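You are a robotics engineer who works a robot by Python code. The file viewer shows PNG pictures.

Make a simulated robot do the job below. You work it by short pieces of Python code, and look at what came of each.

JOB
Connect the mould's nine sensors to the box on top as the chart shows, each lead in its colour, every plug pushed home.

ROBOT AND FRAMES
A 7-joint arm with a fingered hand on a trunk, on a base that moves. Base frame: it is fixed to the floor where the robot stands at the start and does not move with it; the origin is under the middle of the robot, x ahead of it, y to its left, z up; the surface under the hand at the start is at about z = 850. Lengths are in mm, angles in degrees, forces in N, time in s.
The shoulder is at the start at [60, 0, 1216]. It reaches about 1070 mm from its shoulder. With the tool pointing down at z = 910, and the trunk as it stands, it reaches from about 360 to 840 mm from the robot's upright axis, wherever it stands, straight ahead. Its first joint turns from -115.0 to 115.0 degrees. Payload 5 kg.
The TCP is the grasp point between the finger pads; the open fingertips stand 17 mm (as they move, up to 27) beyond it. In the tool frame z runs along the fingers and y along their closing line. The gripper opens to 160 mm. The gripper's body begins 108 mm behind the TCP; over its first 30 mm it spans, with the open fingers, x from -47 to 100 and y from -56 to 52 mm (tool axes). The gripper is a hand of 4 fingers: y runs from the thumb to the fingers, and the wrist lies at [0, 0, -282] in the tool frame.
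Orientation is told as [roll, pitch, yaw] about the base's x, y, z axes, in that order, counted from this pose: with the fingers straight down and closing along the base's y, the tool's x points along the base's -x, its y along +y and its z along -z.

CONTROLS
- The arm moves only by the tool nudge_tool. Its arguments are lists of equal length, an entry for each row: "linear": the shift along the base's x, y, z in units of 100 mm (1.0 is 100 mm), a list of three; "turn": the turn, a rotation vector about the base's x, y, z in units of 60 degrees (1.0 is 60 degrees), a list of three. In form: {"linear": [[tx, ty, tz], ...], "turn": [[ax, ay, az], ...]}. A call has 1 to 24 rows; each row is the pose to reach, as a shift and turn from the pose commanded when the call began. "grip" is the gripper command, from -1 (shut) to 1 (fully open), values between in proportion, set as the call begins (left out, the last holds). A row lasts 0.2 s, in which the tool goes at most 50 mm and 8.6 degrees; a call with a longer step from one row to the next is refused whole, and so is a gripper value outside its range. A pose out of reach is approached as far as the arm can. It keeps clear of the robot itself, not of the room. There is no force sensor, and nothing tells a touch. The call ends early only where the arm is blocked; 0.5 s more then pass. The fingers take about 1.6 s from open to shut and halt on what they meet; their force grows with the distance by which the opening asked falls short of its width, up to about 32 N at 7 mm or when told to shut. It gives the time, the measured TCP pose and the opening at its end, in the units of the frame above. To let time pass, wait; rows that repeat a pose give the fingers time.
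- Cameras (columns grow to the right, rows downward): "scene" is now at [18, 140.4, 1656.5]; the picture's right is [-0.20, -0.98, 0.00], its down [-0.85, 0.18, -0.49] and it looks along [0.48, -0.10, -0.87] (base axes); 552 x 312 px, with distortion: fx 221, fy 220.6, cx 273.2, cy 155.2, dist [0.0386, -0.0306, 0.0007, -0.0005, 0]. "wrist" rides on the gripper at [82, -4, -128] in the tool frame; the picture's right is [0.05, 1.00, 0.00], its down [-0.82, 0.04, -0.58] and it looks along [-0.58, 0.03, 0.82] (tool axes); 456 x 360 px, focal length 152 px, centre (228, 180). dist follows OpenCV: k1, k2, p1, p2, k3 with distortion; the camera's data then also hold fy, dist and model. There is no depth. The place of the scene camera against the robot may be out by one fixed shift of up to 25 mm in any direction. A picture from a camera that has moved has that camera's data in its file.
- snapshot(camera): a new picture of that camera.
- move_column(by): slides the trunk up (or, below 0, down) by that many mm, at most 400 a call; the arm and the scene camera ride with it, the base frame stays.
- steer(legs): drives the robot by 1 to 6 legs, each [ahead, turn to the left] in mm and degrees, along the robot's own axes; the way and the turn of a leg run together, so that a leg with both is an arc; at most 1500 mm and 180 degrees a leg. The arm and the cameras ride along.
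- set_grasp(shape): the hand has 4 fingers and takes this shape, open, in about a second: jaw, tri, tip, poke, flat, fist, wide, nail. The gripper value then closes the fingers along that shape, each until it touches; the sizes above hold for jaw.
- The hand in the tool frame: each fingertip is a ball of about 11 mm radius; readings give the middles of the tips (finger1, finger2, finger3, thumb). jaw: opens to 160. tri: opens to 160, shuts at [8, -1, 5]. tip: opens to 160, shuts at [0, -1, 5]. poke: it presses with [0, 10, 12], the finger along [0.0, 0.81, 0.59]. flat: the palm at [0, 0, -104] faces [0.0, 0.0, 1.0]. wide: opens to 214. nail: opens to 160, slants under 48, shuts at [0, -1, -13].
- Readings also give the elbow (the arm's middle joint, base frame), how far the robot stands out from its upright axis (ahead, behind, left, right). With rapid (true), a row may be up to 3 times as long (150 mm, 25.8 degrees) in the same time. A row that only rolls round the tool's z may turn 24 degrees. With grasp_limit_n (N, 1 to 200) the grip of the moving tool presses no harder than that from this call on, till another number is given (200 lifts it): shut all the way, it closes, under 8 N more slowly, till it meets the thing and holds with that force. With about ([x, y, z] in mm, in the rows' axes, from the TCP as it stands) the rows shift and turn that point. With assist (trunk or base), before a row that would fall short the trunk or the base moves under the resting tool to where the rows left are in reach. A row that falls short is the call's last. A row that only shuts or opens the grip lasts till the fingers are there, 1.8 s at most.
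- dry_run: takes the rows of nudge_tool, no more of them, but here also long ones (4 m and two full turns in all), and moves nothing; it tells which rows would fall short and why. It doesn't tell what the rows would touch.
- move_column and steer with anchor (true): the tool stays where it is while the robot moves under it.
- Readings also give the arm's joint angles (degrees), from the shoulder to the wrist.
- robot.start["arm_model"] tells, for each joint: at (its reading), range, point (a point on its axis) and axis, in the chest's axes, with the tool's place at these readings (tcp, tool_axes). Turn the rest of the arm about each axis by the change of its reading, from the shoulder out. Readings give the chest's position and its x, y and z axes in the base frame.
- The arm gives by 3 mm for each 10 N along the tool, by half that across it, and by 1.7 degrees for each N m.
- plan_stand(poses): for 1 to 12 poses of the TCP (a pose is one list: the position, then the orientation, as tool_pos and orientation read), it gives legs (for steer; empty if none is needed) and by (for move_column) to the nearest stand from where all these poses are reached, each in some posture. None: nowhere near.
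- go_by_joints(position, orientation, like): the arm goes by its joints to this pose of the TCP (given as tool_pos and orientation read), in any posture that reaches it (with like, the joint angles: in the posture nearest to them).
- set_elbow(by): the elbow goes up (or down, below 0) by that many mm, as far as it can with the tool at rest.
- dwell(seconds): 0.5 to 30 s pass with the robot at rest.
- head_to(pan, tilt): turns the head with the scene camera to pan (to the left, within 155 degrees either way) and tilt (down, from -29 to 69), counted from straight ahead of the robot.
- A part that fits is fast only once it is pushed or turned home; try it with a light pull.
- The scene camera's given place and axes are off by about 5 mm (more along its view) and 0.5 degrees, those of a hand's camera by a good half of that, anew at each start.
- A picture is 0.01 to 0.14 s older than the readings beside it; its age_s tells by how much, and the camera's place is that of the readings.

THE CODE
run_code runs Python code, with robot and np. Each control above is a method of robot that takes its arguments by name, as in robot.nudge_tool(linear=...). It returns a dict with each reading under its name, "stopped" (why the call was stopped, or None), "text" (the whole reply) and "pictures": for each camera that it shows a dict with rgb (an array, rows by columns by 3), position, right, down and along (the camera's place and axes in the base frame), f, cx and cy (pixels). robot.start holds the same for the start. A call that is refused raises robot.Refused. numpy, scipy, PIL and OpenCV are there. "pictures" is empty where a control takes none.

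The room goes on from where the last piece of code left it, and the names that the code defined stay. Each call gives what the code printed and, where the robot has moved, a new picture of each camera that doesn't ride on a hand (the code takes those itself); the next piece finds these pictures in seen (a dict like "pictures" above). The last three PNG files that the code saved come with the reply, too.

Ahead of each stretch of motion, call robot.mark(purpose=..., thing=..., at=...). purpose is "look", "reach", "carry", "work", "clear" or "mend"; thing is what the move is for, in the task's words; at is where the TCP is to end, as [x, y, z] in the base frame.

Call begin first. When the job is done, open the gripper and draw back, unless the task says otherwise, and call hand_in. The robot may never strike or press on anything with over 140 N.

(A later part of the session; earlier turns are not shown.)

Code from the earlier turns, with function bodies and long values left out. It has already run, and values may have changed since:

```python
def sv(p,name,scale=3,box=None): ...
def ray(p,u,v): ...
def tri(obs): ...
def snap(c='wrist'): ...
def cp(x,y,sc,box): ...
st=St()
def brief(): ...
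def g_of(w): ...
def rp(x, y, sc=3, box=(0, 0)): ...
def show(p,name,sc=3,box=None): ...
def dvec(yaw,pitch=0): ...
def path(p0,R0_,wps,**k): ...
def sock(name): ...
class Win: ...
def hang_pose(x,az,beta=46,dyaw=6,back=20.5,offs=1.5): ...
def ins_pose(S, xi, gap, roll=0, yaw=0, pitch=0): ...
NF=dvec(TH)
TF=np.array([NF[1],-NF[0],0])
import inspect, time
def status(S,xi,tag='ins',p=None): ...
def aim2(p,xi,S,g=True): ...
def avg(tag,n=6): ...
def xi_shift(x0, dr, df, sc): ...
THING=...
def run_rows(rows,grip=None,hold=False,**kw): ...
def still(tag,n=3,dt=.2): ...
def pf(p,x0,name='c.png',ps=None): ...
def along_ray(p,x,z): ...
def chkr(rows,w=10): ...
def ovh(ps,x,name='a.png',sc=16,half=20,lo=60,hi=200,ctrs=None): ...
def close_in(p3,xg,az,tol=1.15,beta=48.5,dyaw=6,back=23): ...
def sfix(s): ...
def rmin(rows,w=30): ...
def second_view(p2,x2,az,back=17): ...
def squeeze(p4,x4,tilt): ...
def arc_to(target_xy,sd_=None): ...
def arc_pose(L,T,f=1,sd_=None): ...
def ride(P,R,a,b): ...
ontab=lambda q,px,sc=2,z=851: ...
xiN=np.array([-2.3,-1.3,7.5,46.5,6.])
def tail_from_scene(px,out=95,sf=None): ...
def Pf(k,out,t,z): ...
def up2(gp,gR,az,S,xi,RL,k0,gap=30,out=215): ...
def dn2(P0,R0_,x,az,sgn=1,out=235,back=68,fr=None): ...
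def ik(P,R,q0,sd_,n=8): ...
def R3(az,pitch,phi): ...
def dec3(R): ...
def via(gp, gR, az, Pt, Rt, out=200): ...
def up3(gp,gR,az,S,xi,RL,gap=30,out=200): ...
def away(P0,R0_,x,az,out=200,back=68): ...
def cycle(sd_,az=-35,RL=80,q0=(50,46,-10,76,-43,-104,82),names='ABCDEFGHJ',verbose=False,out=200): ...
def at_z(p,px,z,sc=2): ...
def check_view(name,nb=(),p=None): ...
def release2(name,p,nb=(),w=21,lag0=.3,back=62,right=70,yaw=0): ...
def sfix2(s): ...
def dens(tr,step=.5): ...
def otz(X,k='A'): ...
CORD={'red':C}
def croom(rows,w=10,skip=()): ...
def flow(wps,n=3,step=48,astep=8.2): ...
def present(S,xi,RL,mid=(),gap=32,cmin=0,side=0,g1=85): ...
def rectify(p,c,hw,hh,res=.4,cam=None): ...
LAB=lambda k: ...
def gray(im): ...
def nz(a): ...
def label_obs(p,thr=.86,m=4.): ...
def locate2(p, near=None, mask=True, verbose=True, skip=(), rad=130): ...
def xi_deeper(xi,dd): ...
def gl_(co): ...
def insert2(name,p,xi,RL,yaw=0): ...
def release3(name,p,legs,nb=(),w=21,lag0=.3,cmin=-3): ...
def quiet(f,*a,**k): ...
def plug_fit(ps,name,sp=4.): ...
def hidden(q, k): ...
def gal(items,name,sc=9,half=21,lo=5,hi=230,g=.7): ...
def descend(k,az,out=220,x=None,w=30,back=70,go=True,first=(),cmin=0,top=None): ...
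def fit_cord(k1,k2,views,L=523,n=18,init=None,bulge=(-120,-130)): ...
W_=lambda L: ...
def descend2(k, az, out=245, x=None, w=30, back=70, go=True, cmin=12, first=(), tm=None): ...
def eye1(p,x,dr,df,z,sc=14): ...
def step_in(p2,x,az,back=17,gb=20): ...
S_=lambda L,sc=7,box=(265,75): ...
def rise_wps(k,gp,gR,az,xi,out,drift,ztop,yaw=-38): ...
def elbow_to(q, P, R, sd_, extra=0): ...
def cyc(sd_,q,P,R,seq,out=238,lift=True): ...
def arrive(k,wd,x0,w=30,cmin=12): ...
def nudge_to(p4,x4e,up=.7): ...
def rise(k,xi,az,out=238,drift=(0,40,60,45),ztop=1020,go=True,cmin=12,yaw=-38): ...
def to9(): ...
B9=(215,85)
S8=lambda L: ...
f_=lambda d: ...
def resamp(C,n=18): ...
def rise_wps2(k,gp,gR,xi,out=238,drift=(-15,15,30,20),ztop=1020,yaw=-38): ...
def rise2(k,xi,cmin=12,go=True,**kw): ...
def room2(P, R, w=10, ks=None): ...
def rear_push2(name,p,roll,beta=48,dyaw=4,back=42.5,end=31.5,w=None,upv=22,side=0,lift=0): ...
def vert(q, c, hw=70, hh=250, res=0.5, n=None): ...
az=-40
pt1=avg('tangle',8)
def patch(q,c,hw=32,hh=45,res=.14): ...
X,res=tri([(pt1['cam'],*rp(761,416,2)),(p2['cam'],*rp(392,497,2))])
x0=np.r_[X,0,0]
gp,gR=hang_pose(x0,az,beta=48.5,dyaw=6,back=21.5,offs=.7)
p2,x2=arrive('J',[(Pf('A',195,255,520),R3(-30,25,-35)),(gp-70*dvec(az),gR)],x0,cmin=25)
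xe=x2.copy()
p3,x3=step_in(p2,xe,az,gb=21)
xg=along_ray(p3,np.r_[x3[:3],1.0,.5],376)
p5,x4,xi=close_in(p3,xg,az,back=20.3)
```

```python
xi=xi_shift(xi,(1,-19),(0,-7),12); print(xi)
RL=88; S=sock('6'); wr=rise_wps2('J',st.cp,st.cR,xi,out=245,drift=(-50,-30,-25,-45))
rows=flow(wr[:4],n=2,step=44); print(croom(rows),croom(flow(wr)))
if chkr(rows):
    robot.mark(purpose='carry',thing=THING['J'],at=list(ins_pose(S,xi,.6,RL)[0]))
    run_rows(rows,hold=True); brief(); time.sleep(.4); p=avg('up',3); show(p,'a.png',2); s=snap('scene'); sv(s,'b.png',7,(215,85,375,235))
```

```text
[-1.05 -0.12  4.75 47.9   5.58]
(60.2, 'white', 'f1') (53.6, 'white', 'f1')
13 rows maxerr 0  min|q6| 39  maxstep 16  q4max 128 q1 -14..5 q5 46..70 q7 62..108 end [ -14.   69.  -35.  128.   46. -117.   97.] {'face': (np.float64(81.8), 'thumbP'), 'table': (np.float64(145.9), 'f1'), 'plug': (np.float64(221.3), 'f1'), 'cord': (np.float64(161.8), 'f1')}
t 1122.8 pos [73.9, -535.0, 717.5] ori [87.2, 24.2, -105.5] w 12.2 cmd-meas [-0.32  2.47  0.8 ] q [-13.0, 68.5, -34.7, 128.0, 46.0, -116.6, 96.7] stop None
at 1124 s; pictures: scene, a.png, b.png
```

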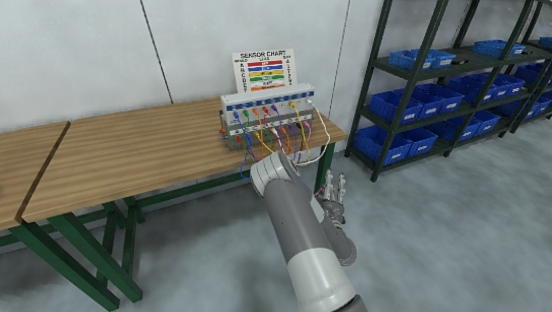

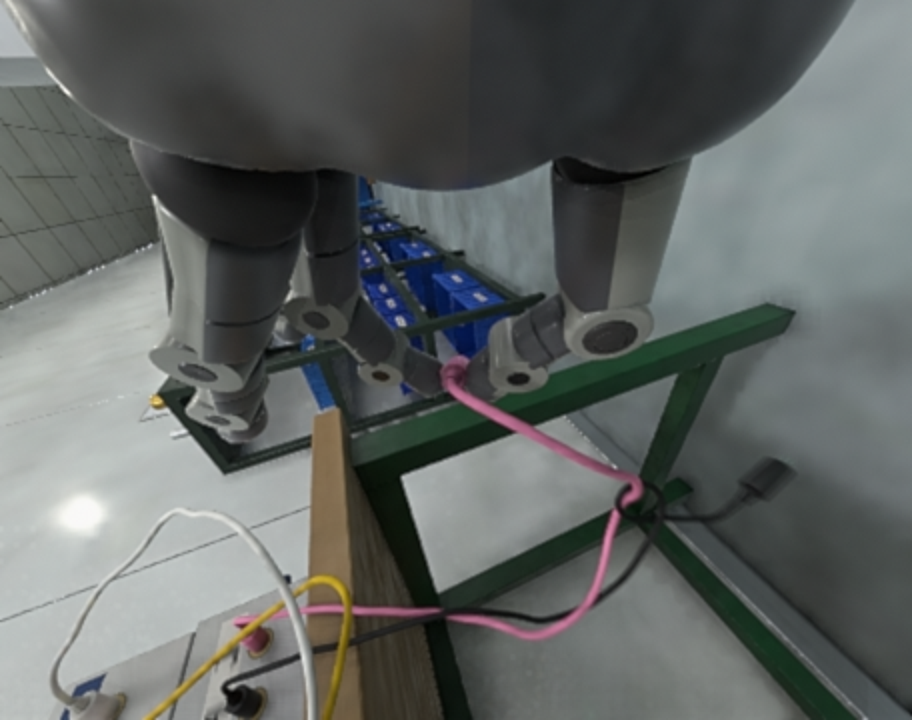

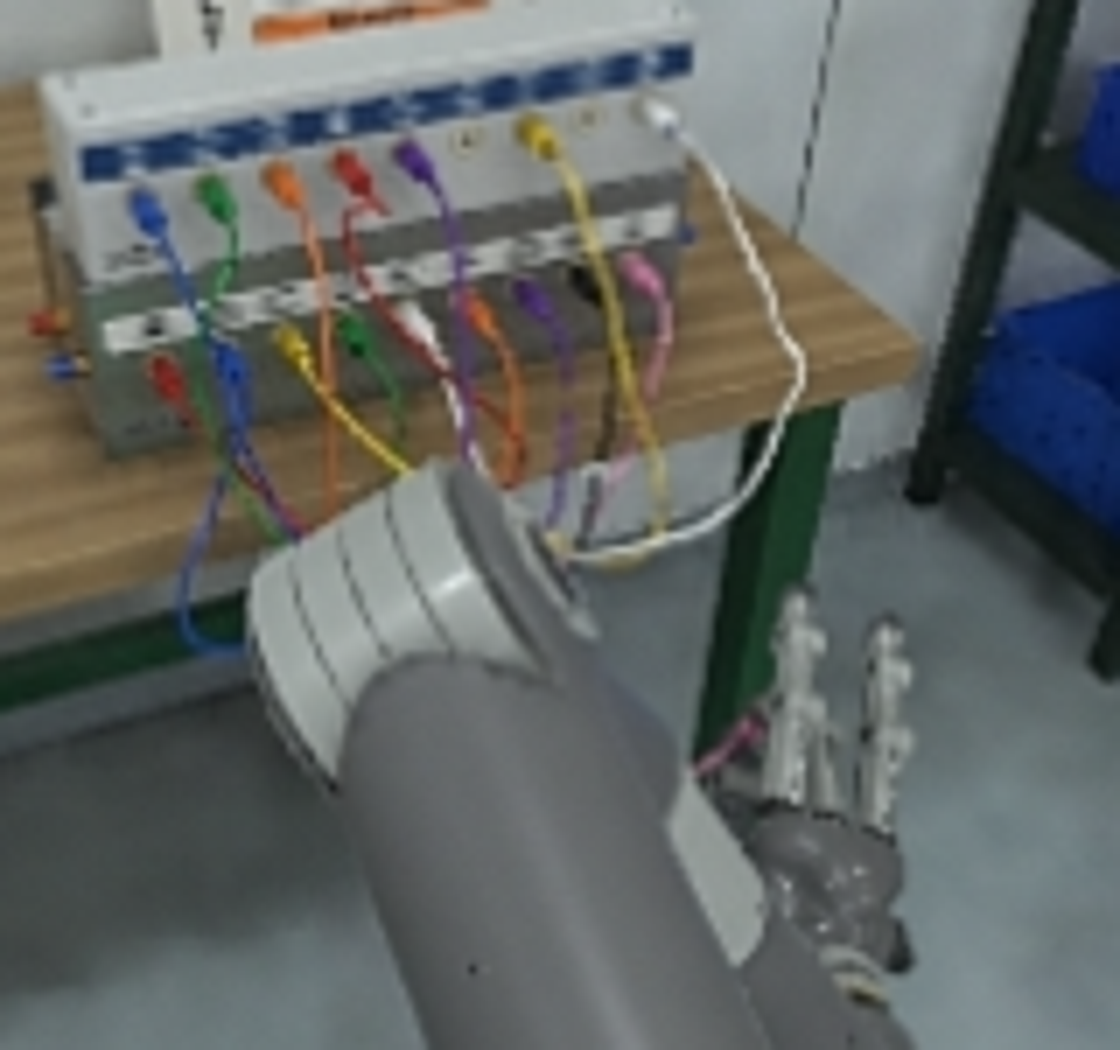

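```python
import inspect
p=avg('up',3); show(p,'a.png',2)
s=snap('scene')
from PIL import Image
Image.fromarray(s['rgb']).resize((1656,936),Image.LANCZOS).save('b.png')
brief()
```

```text
t 1122.8 pos [73.9, -535.0, 717.5] ori [87.2, 24.2, -105.5] w 12.2 cmd-meas [-0.32  2.47  0.8 ] q [-13.0, 68.5, -34.7, 128.0, 46.0, -116.6, 96.7] stop None
at 1125 s; pictures: a.png, b.png
```

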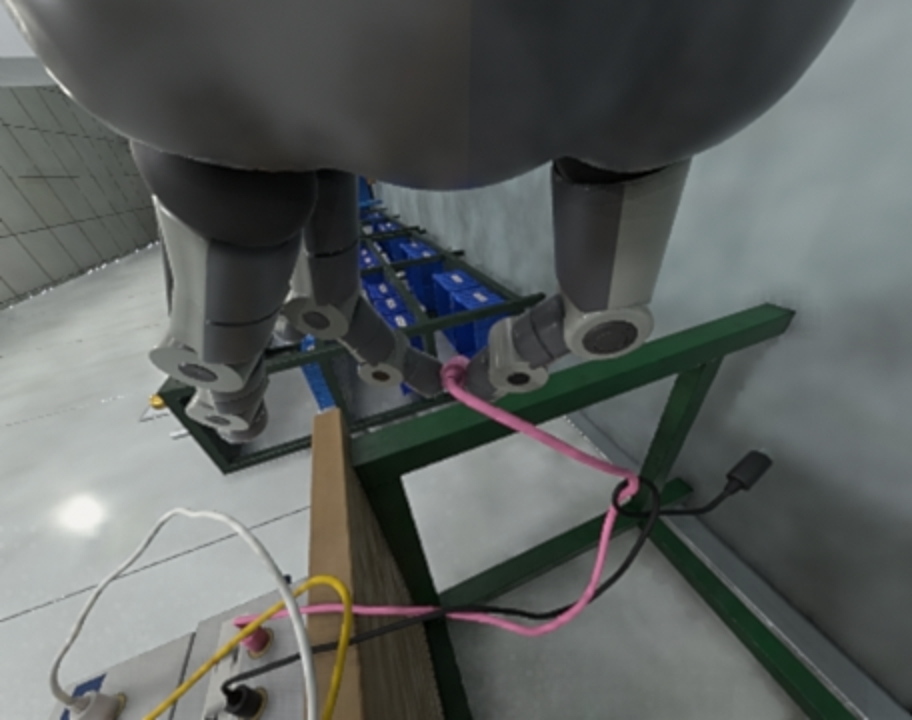

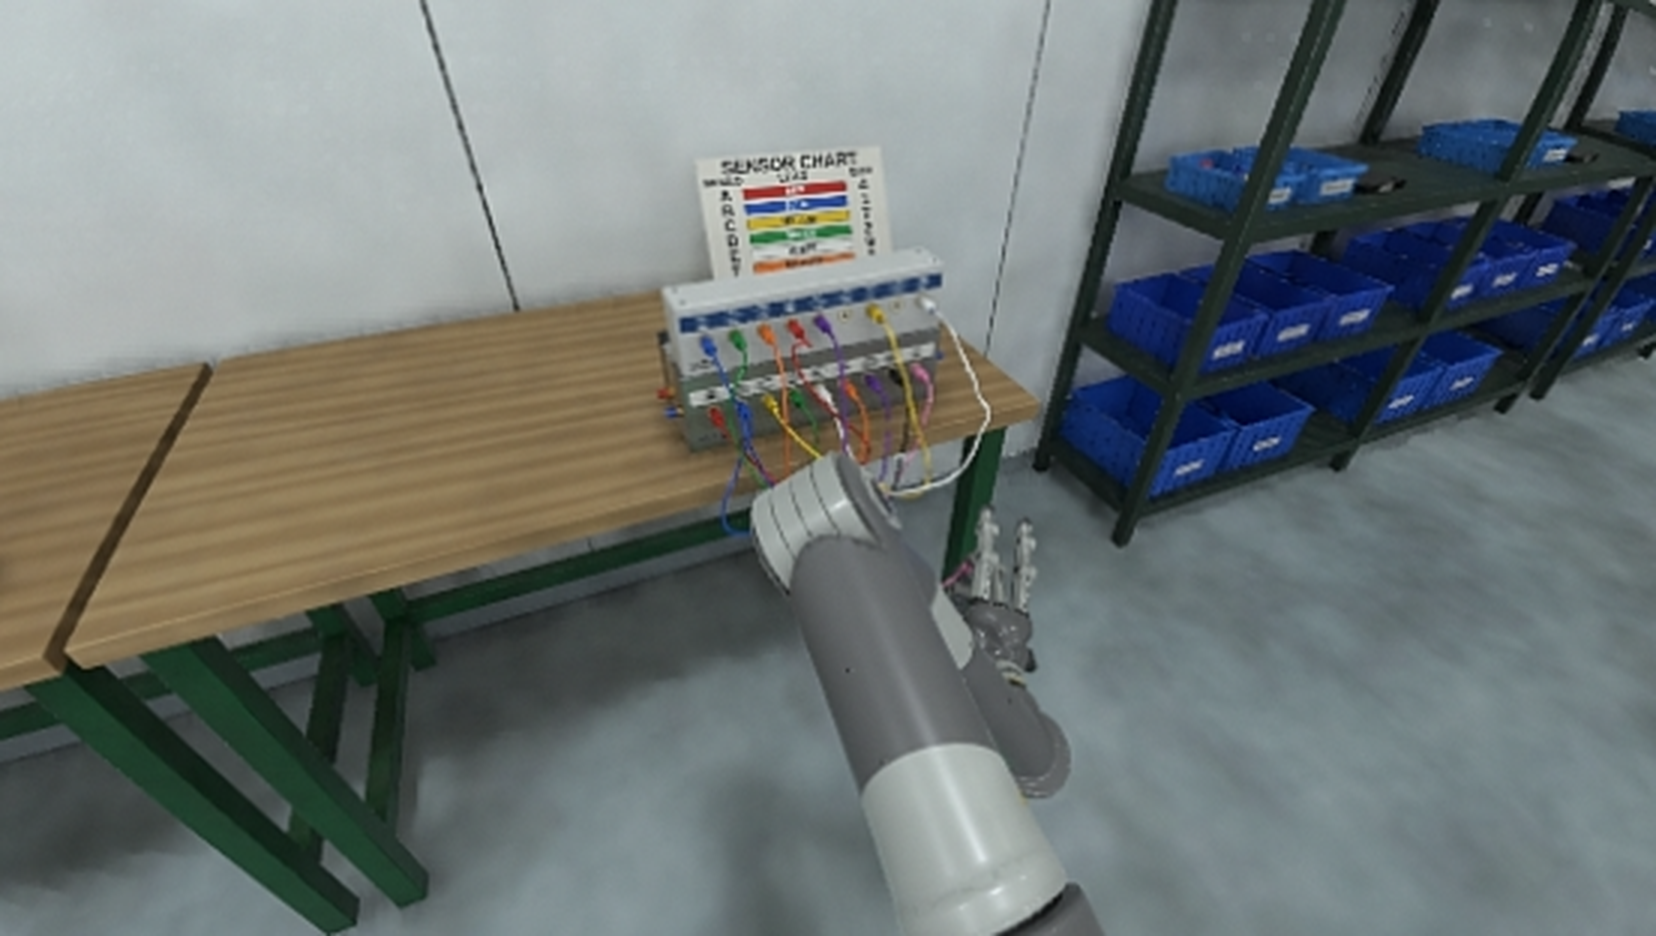

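```python
rows=flow([wr[4]],n=2,step=40); print(chkr(rows),croom(rows))
run_rows(rows,hold=True); brief(); p=avg('up',3); show(p,'a.png',2); l=p['cp']-p['ep']; print(l.round(1))
```

```text
6 rows maxerr 0  min|q6| 118  maxstep 6  q4max 133 q1 -21..-14 q5 22..44 q7 91..96 end [ -21.   59.  -63.  132.   22. -124.   91.] {'face': (np.float64(223.9), 'f1'), 'table': (np.float64(142.9), 'f1'), 'plug': (np.float64(195.5), 'f1'), 'cord': (np.float64(146.9), 'f1')}
True (53.7, 'white', 'f2')
t 1126.2 pos [72.3, -537.1, 881.2] ori [87.4, -2.0, -89.0] w 12.2 cmd-meas [ 1.88 -0.4  -1.2 ] q [-20.8, 59.2, -63.6, 132.2, 22.7, -124.4, 91.3] stop None
[ 2.1 -1.1 -1.7]
at 1127 s; pictures: scene, a.png
```

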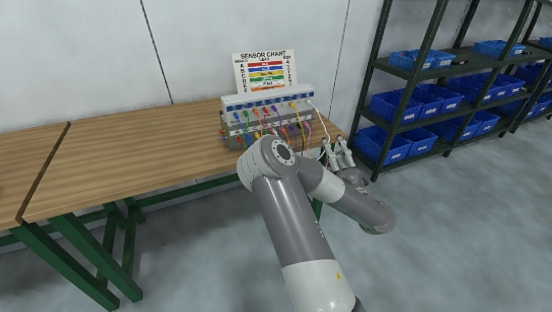

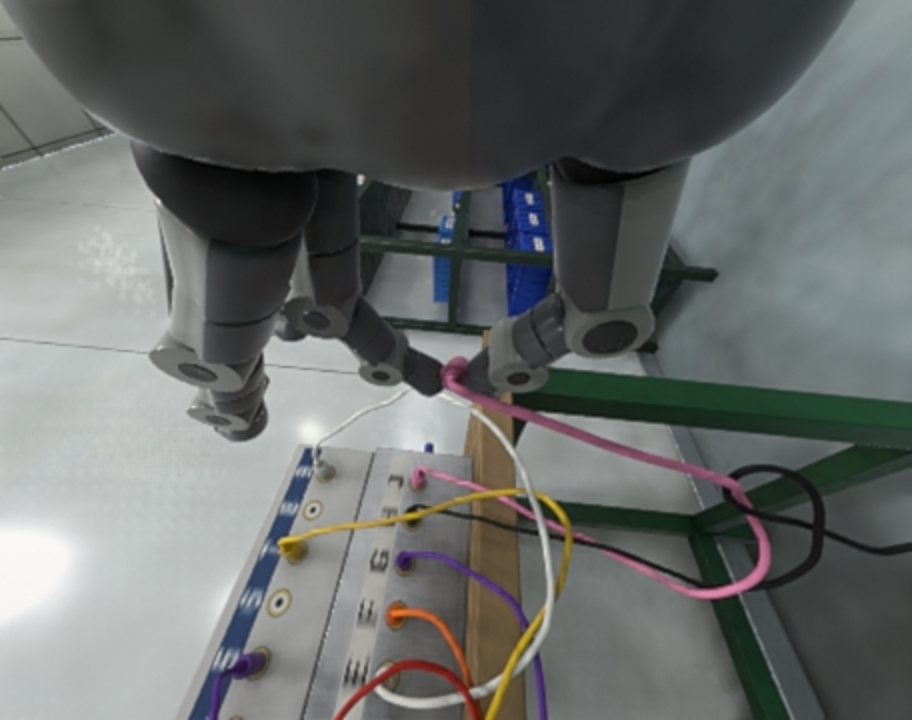

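```python
S=sock('6'); print(xi,RL, otz(st.cp,'6'))
p1,R1=ins_pose(S,xi,120,RL); p2_,_=ins_pose(S,xi,28,RL)
for side in (0,-8,-14,-20):
    pm,_=ins_pose(S,xi,60,RL)
    wps=[(Pf('6',238,70,960),ins_pose(S,xi,90,80,yaw=-34)[1]),(Pf('6',205,28,1026),ins_pose(S,xi,90,84,yaw=-12)[1]),(p1+side*TF,R1,34),(pm+side*.7*TF,R1,24),(p2_,R1,18)]
    rows=flow(wps,n=3); print(side,chkr(rows),[croom([r_])[:3] for r_ in rows[::2]])
print(room2(*ins_pose(S,xi,.6,RL),10,['5','7']), room2(*ins_pose(S,xi,.6,RL),21,['5','7']))
print(otz(CORD['yellow'][::len(CORD['yellow'])//20],'6'))
```

```text
[-1.05 -0.12  4.75 47.9   5.58] 88 [[245.  95. 880.]]
14 rows maxerr 0  min|q6| 126  maxstep 7  q4max 131 q1 -21..-3 q5 3..21 q7 92..114 end [  -3.   60.  -54.   74.    6. -135.  114.] {'face': (np.float64(37.9), 'thumb'), 'table': (np.float64(102.2), 'thumbP'), 'plug': (np.float64(28.4), 'thumb'), 'cord': (np.float64(-4.4), 'thumbP')}
0 True [(60.9, 'white', 'thumb'), (85.6, 'white', 'thumb'), (91.1, 'yellow', 'thumb'), (70.7, 'yellow', 'thumb'), (28.8, 'yellow', 'thumbM'), (-9.2, 'yellow', 'thumbP'), (-0.9, 'yellow', 'thumbP')]
14 rows maxerr 0  min|q6| 126  maxstep 7  q4max 131 q1 -21..-3 q5 3..21 q7 92..114 end [  -3.   60.  -54.   74.    6. -135.  114.] {'face': (np.float64(37.9), 'thumb'), 'table': (np.float64(102.2), 'thumbP'), 'plug': (np.float64(28.4), 'thumb'), 'cord': (np.float64(-4.4), 'thumbP')}
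-8 True [(60.9, 'white', 'thumb'), (86.0, 'white', 'thumb'), (90.9, 'yellow', 'thumb'), (71.5, 'yellow', 'thumb'), (31.2, 'yellow', 'thumbP'), (-7.3, 'yellow', 'thumbP'), (-0.4, 'yellow', 'thumbP')]
14 rows maxerr 0  min|q6| 126  maxstep 6  q4max 131 q1 -21..-3 q5 3..21 q7 92..114 end [  -3.   60.  -54.   74.    6. -135.  114.] {'face': (np.float64(37.9), 'thumb'), 'table': (np.float64(102.2), 'thumbP'), 'plug': (np.float64(28.4), 'thumb'), 'cord': (np.float64(-4.4), 'thumbP')}
-14 True [(60.9, 'white', 'thumb'), (86.5, 'white', 'thumb'), (90.7, 'yellow', 'thumb'), (71.6, 'yellow', 'thumbK'), (32.0, 'yellow', 'thumbP'), (-5.0, 'yellow', 'thumbP'), (0.1, 'yellow', 'thumbP')]
14 rows maxerr 0  min|q6| 126  maxstep 6  q4max 131 q1 -21..-3 q5 3..21 q7 92..114 end [  -3.   60.  -54.   74.    6. -135.  114.] {'face': (np.float64(37.9), 'thumb'), 'table': (np.float64(102.2), 'thumbP'), 'plug': (np.float64(28.4), 'thumb'), 'cord': (np.float64(-4.4), 'thumbP')}
-20 True [(61.0, 'white', 'thumb'), (87.0, 'white', 'thumb'), (90.6, 'yellow', 'thumb'), (71.4, 'yellow', 'thumbK'), (33.0, 'yellow', 'thumbP'), (-2.4, 'yellow', 'thumbP'), (0.6, 'yellow', 'thumbP')]
{'5': (22.7, 'f2'), '7': (16.6, 'thumbK')} {'5': (25.4, 'f2'), '7': (20.3, 'thumbK')}
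[[  39.   40. 1024.]
 [  63.   38. 1015.]
 [  84.   38.  998.]
 [ 101.   40.  978.]
 [ 113.   43.  955.]
 [ 121.   48.  931.]
 [ 125.   54.  905.]
 [ 129.   62.  880.]
 [ 131.   69.  854.]
 [ 136.   75.  828.]
 [ 141.   66.  804.]
 [ 146.   42.  798.]
 [ 148.   17.  809.]
 [ 141.   -4.  823.]
 [ 129.  -24.  834.]
 [ 114.  -44.  844.]
 [ 100.  -63.  854.]
 [  86.  -81.  867.]
 [  70.  -95.  882.]
 [  55. -109.  901.]]
at 1127 s; pictures: none, as the robot has not moved
```

```python
side=-20
wps=[(Pf('6',238,70,960),ins_pose(S,xi,90,80,yaw=-34)[1]),(Pf('6',205,22,1026),ins_pose(S,xi,90,84,yaw=-12)[1]),(p1+side*TF,R1,34),(ins_pose(S,xi,55,RL)[0]+side*.9*TF,R1,24),(p2_,R1,14)]
rows=flow(wps,n=3); print(chkr(rows),croom(rows))
robot.mark(purpose='carry',thing=THING['6'],at=list(ins_pose(S,xi,.6,RL)[0]))
run_rows(rows,hold=True); brief(); p=status(S,xi,p=avg('ins',3)); Image.fromarray(aim2(p,xi,S)).save('a.png'); show(p,'b.png',2)
```

```text
15 rows maxerr 0  min|q6| 126  maxstep 6  q4max 131 q1 -21..-3 q5 3..21 q7 92..114 end [  -3.   60.  -54.   74.    6. -135.  114.] {'face': (np.float64(37.9), 'thumb'), 'table': (np.float64(102.2), 'thumbP'), 'plug': (np.float64(28.4), 'thumb'), 'cord': (np.float64(-4.4), 'thumbP')}
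True (-2.4, 'yellow', 'thumbP')
t 1130.3 pos [255.3, -423.5, 1024.7] ori [92.8, -5.4, -41.3] w 12.2 cmd-meas [-0.78  0.95 -0.5 ] q [-2.6, 60.2, -53.9, 74.1, 5.4, -134.3, 113.8] stop None
marks L1(-0.1,-0.2) L2(0.7,-0.1) L3(0.0,-0.1) L4(-0.1,-0.1) L5(0.0,-0.0) L7(0.0,0.0) L8(0.1,0.0) LC(-0.1,0.1) LD(-0.0,0.1) LE(0.0,0.1) LF(-0.0,0.2) 8(-0.0,-0.0) corr [-0.42 -1.65 -0.49] sd [0.26 0.17 0.17]
{'gap': 28.0, 'tip_right': 2.72, 'tip_up': 0.2, 'yaw': -0.2, 'pitch': 0.1} lag n,t,z [ 0.  -2.6 -0.1] w 12.2 [-0.3, 15.1, 4.7] [0.6, -15.5, 3.0] dR [-0.05 -0.1  -0.25]
at 1131 s; pictures: scene, a.png, b.png
```

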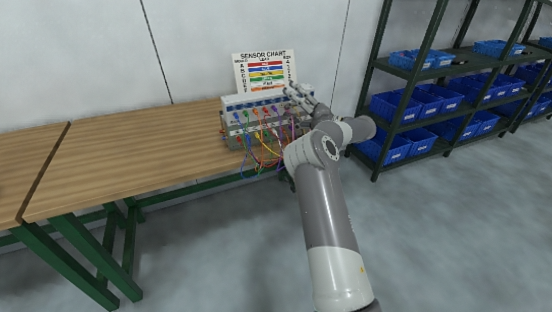

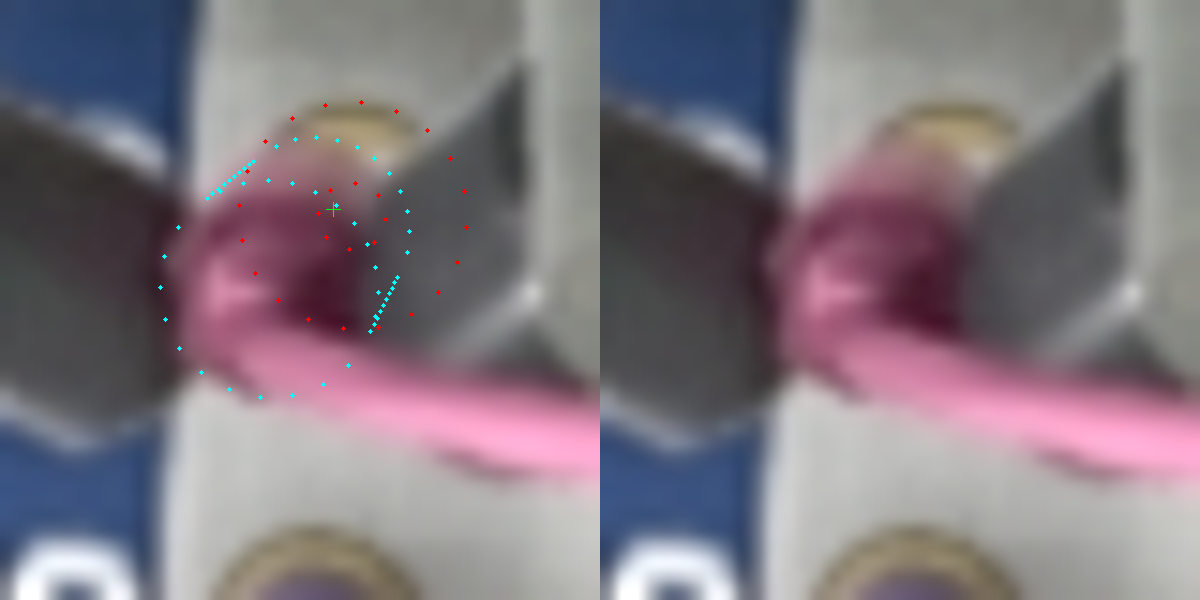

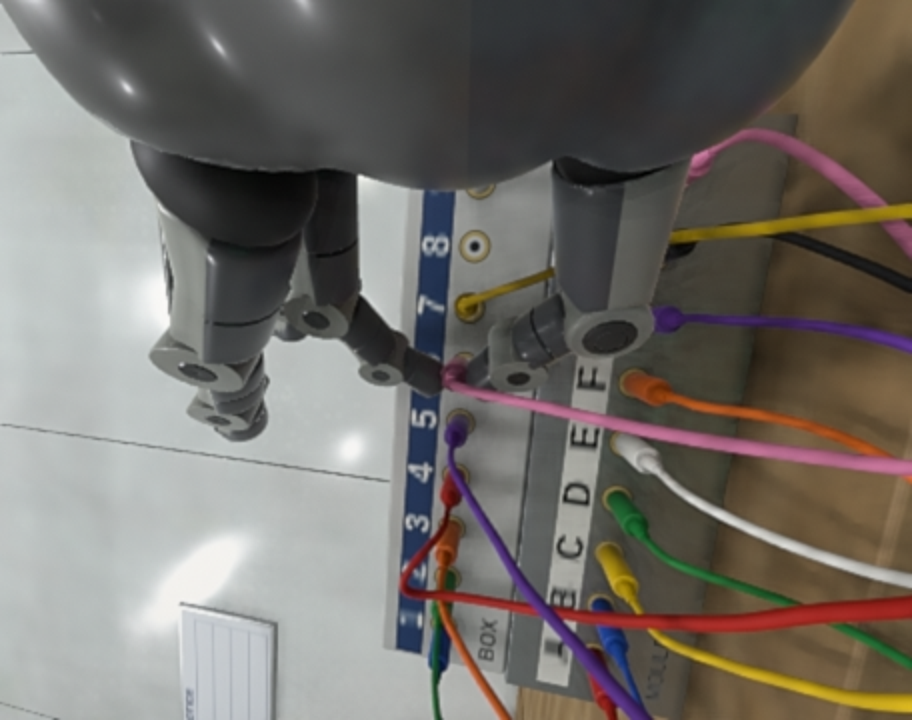

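```python
p=insert2('6',p,xi,RL)
```

```text
gap 17.6 tip [0.5 1.2] lag 0.6 -3.2 -1.3 f3 29.6 yaw 0.2 pitch 0.1 [-0.3, 15.1, 4.7] [0.6, -15.5, 3.0]
gap 15.9 tip [-1. -0.] lag 0.1 -2.3 -1.4 f3 27.9 yaw 0.2 pitch 0.1 [-0.3, 15.1, 4.7] [0.6, -15.5, 3.0]
gap 14.6 tip [ 0.7 -0.4] lag -0.0 -2.9 -1.0 f3 26.5 yaw 0.2 pitch 0.1 [-0.3, 15.1, 4.7] [0.6, -15.5, 3.0]
gap 7.1 tip [ 0.2 -0.6] lag 1.1 -2.9 -0.3 f3 19.0 yaw 0.3 pitch -0.0 [-0.3, 15.1, 4.7] [0.6, -15.5, 3.0]
gap 0.7 tip [-0.6 -0.3] lag 3.6 -2.3 0.3 f3 12.4 yaw 0.3 pitch -0.1 [-0.3, 15.1, 4.7] [0.6, -15.5, 3.0]
gap -1.4 tip [ 0.  -0.3] lag 6.6 -2.6 0.8 f3 10.3 yaw 0.4 pitch -0.1 [-0.3, 15.1, 4.7] [0.6, -15.5, 3.0]
gap -1.8 tip [ 0.  -0.4] lag 8.7 -2.7 1.2 f3 9.8 yaw 0.4 pitch -0.1 [-0.3, 15.1, 4.7] [0.6, -15.5, 3.0]
at 1138 s; pictures: scene, a.png
```

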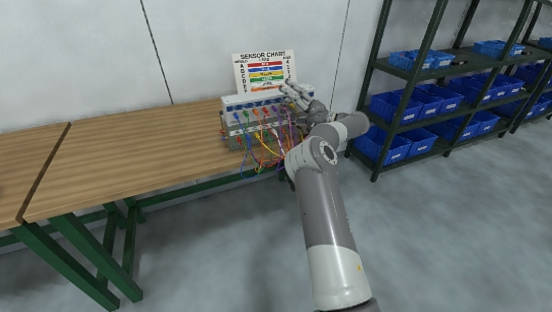

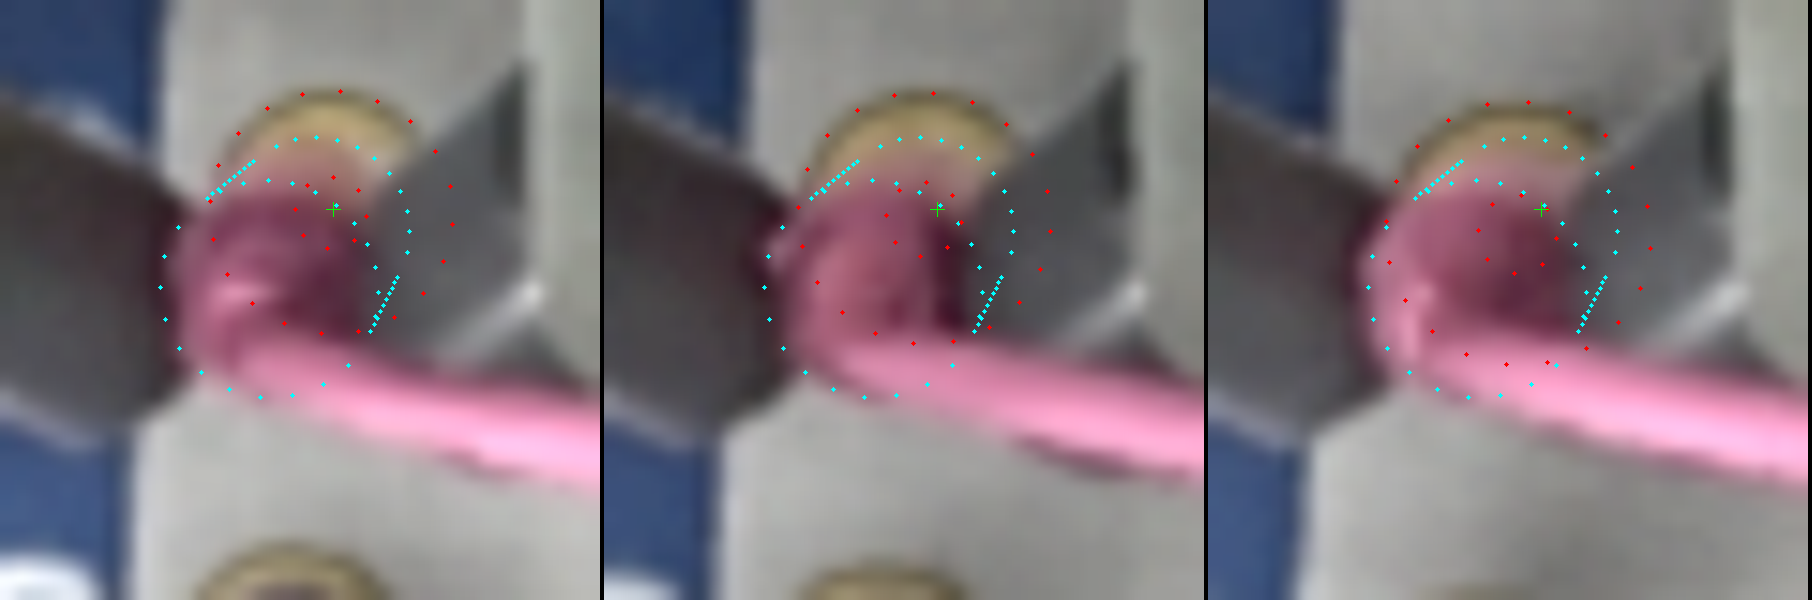

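```python
lag=p['cp']-p['ep']; P0=st.cp-((lag@NF)-1.6)*NF
for legs in ([(30,17,0),(85,62,0)],[(30,17,0),(95,21,0),(135,65,0)],[(30,15,0),(80,18,8),(115,60,15)]):
    wps=[(P0-l[0]*NF+l[1]*TF+[0,0,l[2]],st.cR,12 if i==0 else 28) for i,l in enumerate(legs)]
    rows=path(P0,st.cR,wps); print(legs,[croom([r_],21) for r_ in rows]); print([room2(r_[0],r_[1],21,['7'])['7'] for r_ in rows])
```

```text
[(30, 17, 0), (85, 62, 0)] [(-4.9, 'white', 'body'), (-1.3, 'white', 'body'), (3.5, 'white', 'body'), (-6.6, 'yellow', 'thumbK'), (-6.4, 'yellow', 'thumb'), (11.9, 'yellow', 'thumb')]
[(18.8, 'thumbK'), (18.8, 'thumbK'), (16.9, 'thumb'), (18.6, 'thumb'), (33.7, 'thumb'), (53.5, 'thumb')]
[(30, 17, 0), (95, 21, 0), (135, 65, 0)] [(-4.9, 'white', 'body'), (-1.3, 'white', 'body'), (3.5, 'white', 'body'), (-9.5, 'yellow', 'thumbM'), (-8.1, 'yellow', 'thumbK'), (9.1, 'yellow', 'thumbK'), (19.4, 'yellow', 'thumb'), (30.9, 'yellow', 'thumb'), (43.2, 'white', 'thumbP')]
[(18.8, 'thumbK'), (18.8, 'thumbK'), (16.9, 'thumb'), (26.4, 'thumb'), (43.3, 'thumb'), (62.7, 'thumb'), (73.5, 'thumb'), (86.8, 'thumb'), (101.6, 'thumb')]
[(30, 15, 0), (80, 18, 8), (115, 60, 15)] [(-4.5, 'white', 'body'), (-0.7, 'white', 'body'), (4.2, 'white', 'body'), (-9.7, 'yellow', 'thumbM'), (2.0, 'yellow', 'thumbK'), (17.5, 'yellow', 'thumb'), (36.9, 'yellow', 'thumb')]
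[(19.1, 'thumbK'), (19.3, 'thumbK'), (18.4, 'thumb'), (28.0, 'thumb'), (47.7, 'thumb'), (61.0, 'thumb'), (79.5, 'thumb')]
at 1138 s; pictures: none, as the robot has not moved
```

```python
p=release3('6',p,[(30,16,0),(80,19,8),(112,62,12)],nb=('5','7'),lag0=1.6,cmin=-40)
```

```text
(-10.5, 'yellow', 'thumbM') {'face': (15.7, 'thumb'), 'table': (99.1, 'thumbP'), 'plug': (19.0, 'thumbK'), 'cord': (-9.8, 'thumbM')}
eased lag [ 2.5 -2.5  1.2] moved back 0.9
t 1141.9 pos [181.8, -491.2, 1036.7] ori [92.8, -5.3, -40.8] w 21.6 cmd-meas [-0.17 -0.18  0.38] q [6.4, 54.2, -48.7, 79.2, 4.2, -147.3, 118.9] stop None
marks L5(0.1,-0.2) L6(-0.0,-0.0) L7(-0.1,-0.0) L8(0.0,0.0) L9(0.0,-0.0) LF(-0.4,0.4) 8(-0.1,0.2) corr [ 0.03 -2.42 -0.23] sd [0.6  0.45 0.37]
6 gap,right,up,yaw,pitch [-0.6  -0.02 -0.04 -1.75  0.61] rms 6.9
5 gap,right,up,yaw,pitch [-1.73 -0.04 -0.02  0.11  0.38] rms 4.4
7 gap,right,up,yaw,pitch [-1.79 -0.03 -0.05 -1.48  1.1 ] rms 5.0
at 1142 s; pictures: scene, a.png, b.png
```

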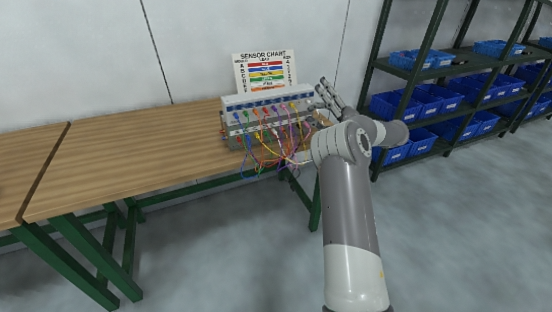

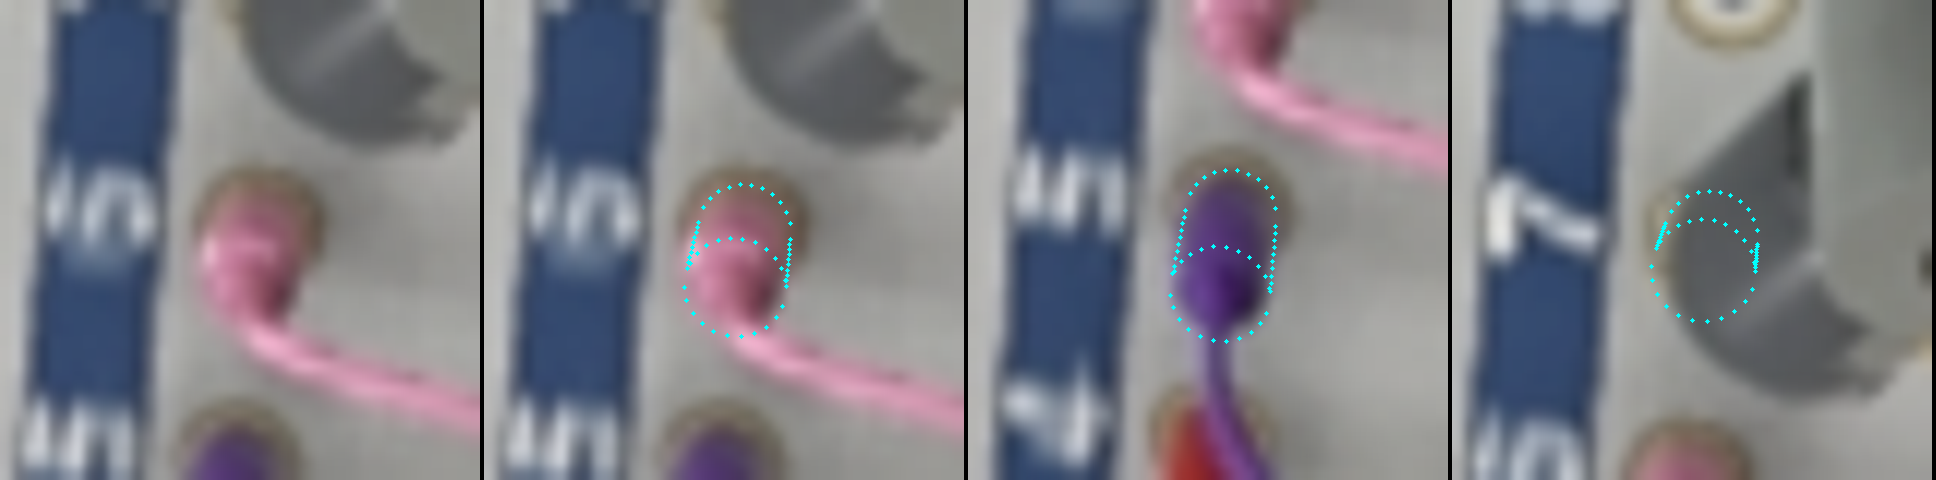

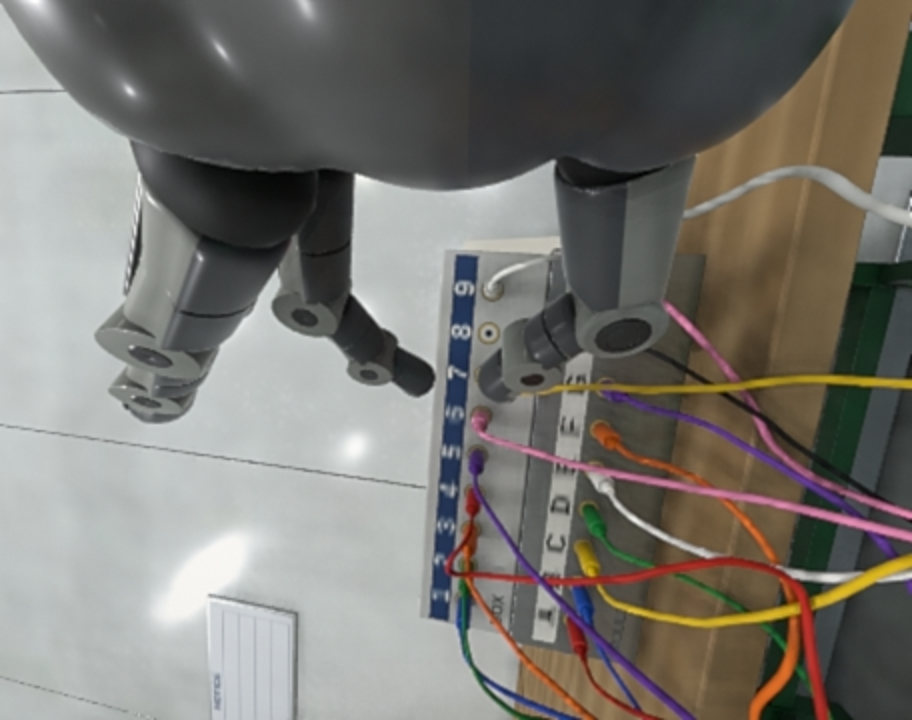

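```python
ss=[snap('scene') for _ in range(8)]
s=ss[-1]; s['rgb']=np.mean([q['rgb'].astype(float) for q in ss],0).round().astype(np.uint8)
sv(s,'a.png',8,(215,85,355,225))
```

```text
at 1142 s; pictures: a.png
```

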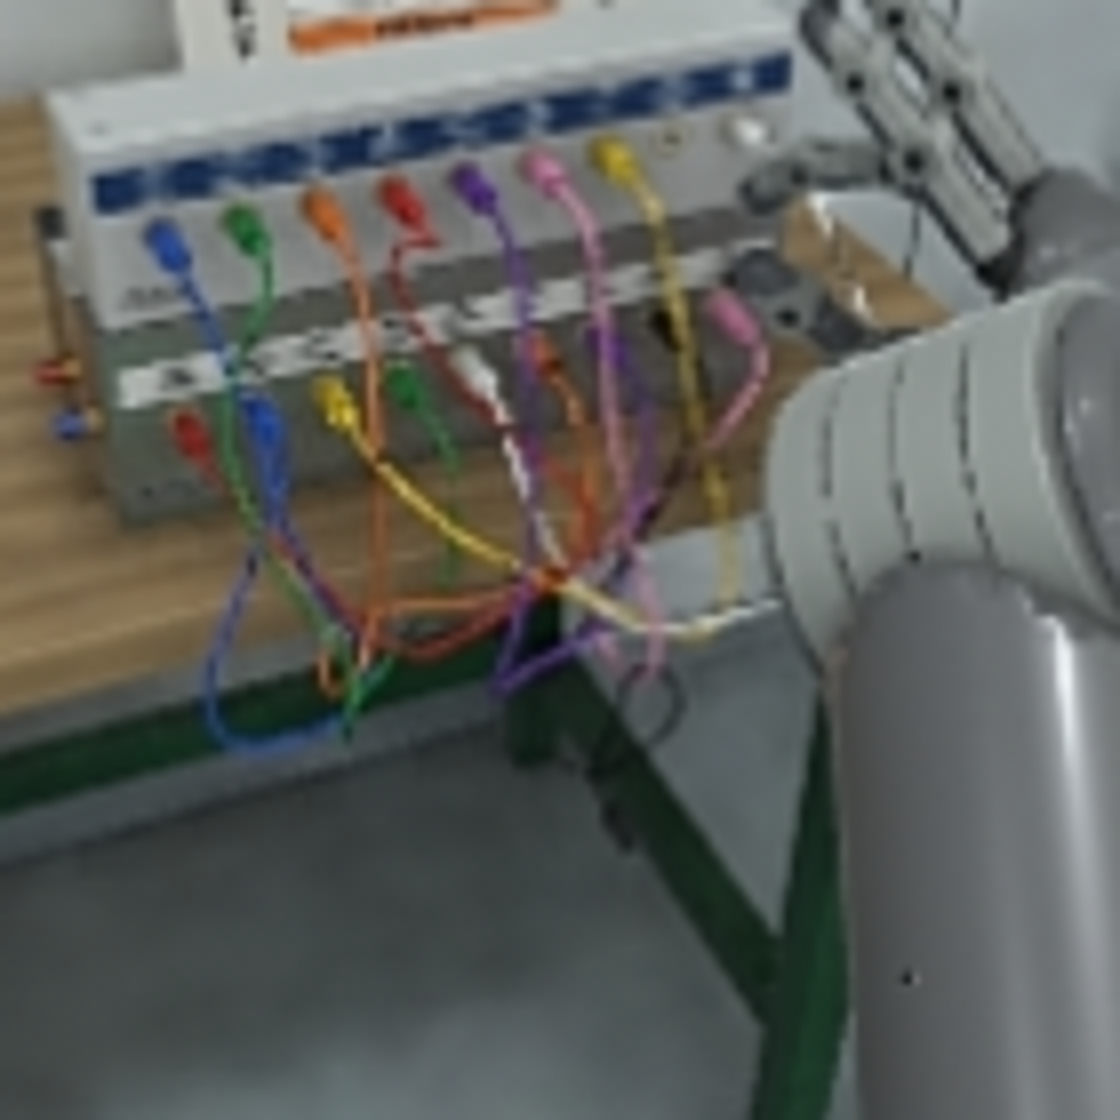

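```python
ss=[snap('scene') for _ in range(24)]
s=ss[-1]; s['rgb']=np.mean([q['rgb'].astype(float) for q in ss],0).round().astype(np.uint8); sK=sfix2(s)
im=s['rgb'].astype(float); im=np.clip((im-10)/120,0,1)**.8*255
sv(im.astype(np.uint8),'a.png',18,(272,145,322,200))
for nme,px in (('plug',(618,822)),('loop',(650,700)),('pinkU',(640,690))):
    o,d=ray(sK,*cp(*px,8,B9))
    print(nme,[otz(o+d*((z-o[2])/d[2]),'H')[0].tolist() for z in (800,760,720,680,640,600,560,520,480)])
```

```text
plug [[251.0, -141.0, 800.0], [217.0, -122.0, 760.0], [184.0, -103.0, 720.0], [150.0, -85.0, 680.0], [116.0, -66.0, 640.0], [82.0, -47.0, 600.0], [49.0, -28.0, 560.0], [15.0, -10.0, 520.0], [-19.0, 9.0, 480.0]]
loop [[178.0, -87.0, 800.0], [140.0, -64.0, 760.0], [102.0, -42.0, 720.0], [63.0, -20.0, 680.0], [25.0, 2.0, 640.0], [-14.0, 24.0, 600.0], [-52.0, 46.0, 560.0], [-90.0, 69.0, 520.0], [-129.0, 91.0, 480.0]]
pinkU [[169.0, -88.0, 800.0], [130.0, -66.0, 760.0], [91.0, -44.0, 720.0], [53.0, -22.0, 680.0], [14.0, 0.0, 640.0], [-25.0, 22.0, 600.0], [-64.0, 45.0, 560.0], [-103.0, 67.0, 520.0], [-142.0, 89.0, 480.0]]
at 1142 s; pictures: a.png
```

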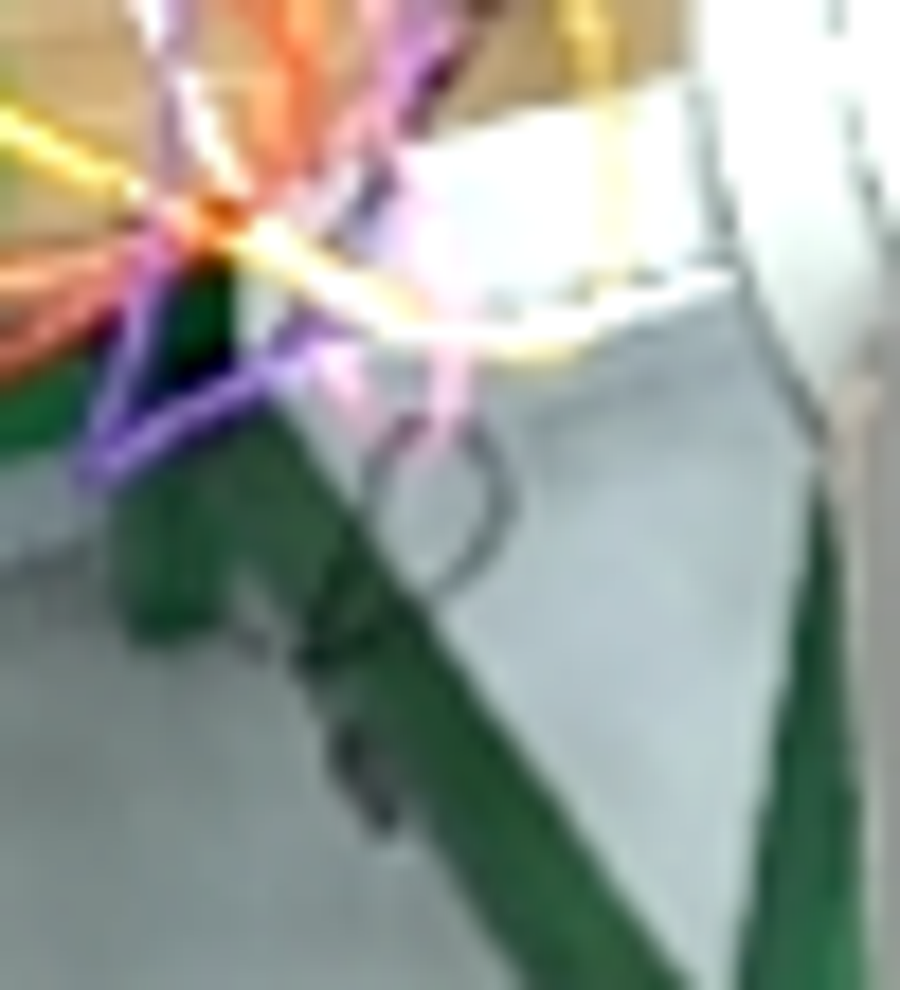

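```python
print(xiN)
o,d=ray(sK,*cp(622,835,8,B9)); F0=o+d*((615-o[2])/d[2]); x0=np.r_[F0,0,0]; print(x0,otz(F0,'H'))
k='H'
for az in (-40,-20,0,15):
    gp,gR=hang_pose(x0,az,beta=48.5,dyaw=6,back=21.5,offs=.7)
    Rh=ins_pose(sock(k),xiN,90,80,yaw=-38)[1]; a,b=dec3(gR),dec3(Rh); O=lambda sa,sp,sr:R3(a[0]+(b[0]-a[0])*sa,a[1]+(b[1]-a[1])*sp,a[2]+(b[2]-a[2])*sr)
    pre=gp-130*dvec(az)
    wd=[(Pf(k,225,-10,1025),Rh),(Pf(k,255,-30,880),O(.7,.9,.75)),(pre+[0,0,110],O(.2,.3,.2)),(pre,gR),(gp,gR)]
    rows=flow(wd); print(az,np.round(a),np.round(b),otz(pre,'H'),otz(gp+gR@[82,-4,-128],'H')); chkr(rows,30); print(croom(rows[:-4],30),croom(rows[-4:],30))
```

```text
[-2.3 -1.3  7.5 46.5  6. ]
[ 203.73 -449.75  615.      0.      0.  ] [[106. -57. 615.]]
-40 [-47.  48.  -9.] [  13.    3. -101.] [[ 198. -154.  627.]] [[111. -90. 776.]]
26 rows maxerr 0  min|q6| 0  maxstep 12  q4max 142 q1 -61..4 q5 4..38 q7 99..117 end [-35.  67. -46.  94.  34.   9. 108.] {'face': (np.float64(68.1), 'thumbP'), 'table': (np.float64(10.6), 'body'), 'plug': (np.float64(95.9), 'thumb'), 'cord': (np.float64(55.2), 'thumb')}
(-1.0, 'blue', 'body') (-23.0, 'blue', 'body')
-20 [-27.  48.  -9.] [  13.    3. -101.] [[ 226. -117.  627.]] [[122. -86. 776.]]
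25 rows maxerr 0  min|q6| 13  maxstep 10  q4max 142 q1 -51..4 q5 -14..17 q7 100..138 end [-21.  57. -31. 102. -14. -13. 137.] {'face': (np.float64(84.8), 'thumb'), 'table': (np.float64(21.3), 'body'), 'plug': (np.float64(95.8), 'thumb'), 'cord': (np.float64(55.1), 'thumb')}
(34.9, 'yellow', 'thumb') (3.6, 'white', 'body')
0 [-7. 48. -9.] [  13.    3. -101.] [[239. -72. 627.]] [[131. -79. 776.]]
23 rows maxerr 0  min|q6| 41  maxstep 11  q4max 138 q1 -38..4 q5 -39..13 q7 100..165 end [-24.  63. -45. 103. -39. -41. 165.] {'face': (np.float64(94.1), 'thumb'), 'table': (np.float64(30.1), 'body'), 'plug': (np.float64(96.0), 'thumb'), 'cord': (np.float64(55.3), 'thumb')}
(34.5, 'white', 'f1') (-0.8, 'white', 'body')
15 [ 8. 48. -9.] [  13.    3. -101.] [[239. -37. 627.]] [[136. -71. 776.]]
23 rows maxerr 0  min|q6| 62  maxstep 10  q4max 134 q1 -27..4 q5 -39..10 q7 100..169 end [-23.  69. -52. 100. -39. -62. 169.] {'face': (np.float64(70.2), 'f1'), 'table': (np.float64(34.7), 'body'), 'plug': (np.float64(95.8), 'thumb'), 'cord': (np.float64(55.1), 'thumb')}
(21.6, 'white', 'f1') (-6.0, 'yellow', 'body')
at 1142 s; pictures: none, as the robot has not moved
```

```python
az=15
gp,gR=hang_pose(x0,az,beta=48.5,dyaw=6,back=21.5,offs=.7); a,b=dec3(gR),dec3(Rh)
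wd=[(Pf(k,225,-8,1020),Rh),(Pf(k,258,-15,880),O(.85,.95,.85)),(Pf(k,255,-25,715),O(.5,.6,.45))]
rows=flow(wd); ok=chkr(rows,30); c=croom(rows,30); print(c)
if ok and c[0]>15:
    robot.mark(purpose='reach',thing=THING['H'],at=list(gp))
    run_rows(rows,grip=g_of(30),grasp_limit_n=200); brief(); time.sleep(.3); pA=still('preH',4); show(pA,'a.png',3)
```

```text
15 rows maxerr 0  min|q6| 117  maxstep 10  q4max 131 q1 -24..4 q5 4..14 q7 98..118 end [ -14.   67.  -52.  127.    6. -117.  118.] {'face': (np.float64(123.5), 'thumb'), 'table': (np.float64(128.0), 'f1'), 'plug': (np.float64(95.9), 'thumb'), 'cord': (np.float64(55.0), 'thumb')}
(34.8, 'yellow', 'thumb')
t 1145.3 pos [58.6, -500.1, 714.8] ori [63.8, 36.5, -96.0] w 29.1 cmd-meas [0.87 1.12 0.2 ] q [-13.3, 66.1, -51.9, 127.2, 5.2, -116.8, 117.6] stop None
motion 0.02
at 1145 s; pictures: scene, a.png
```

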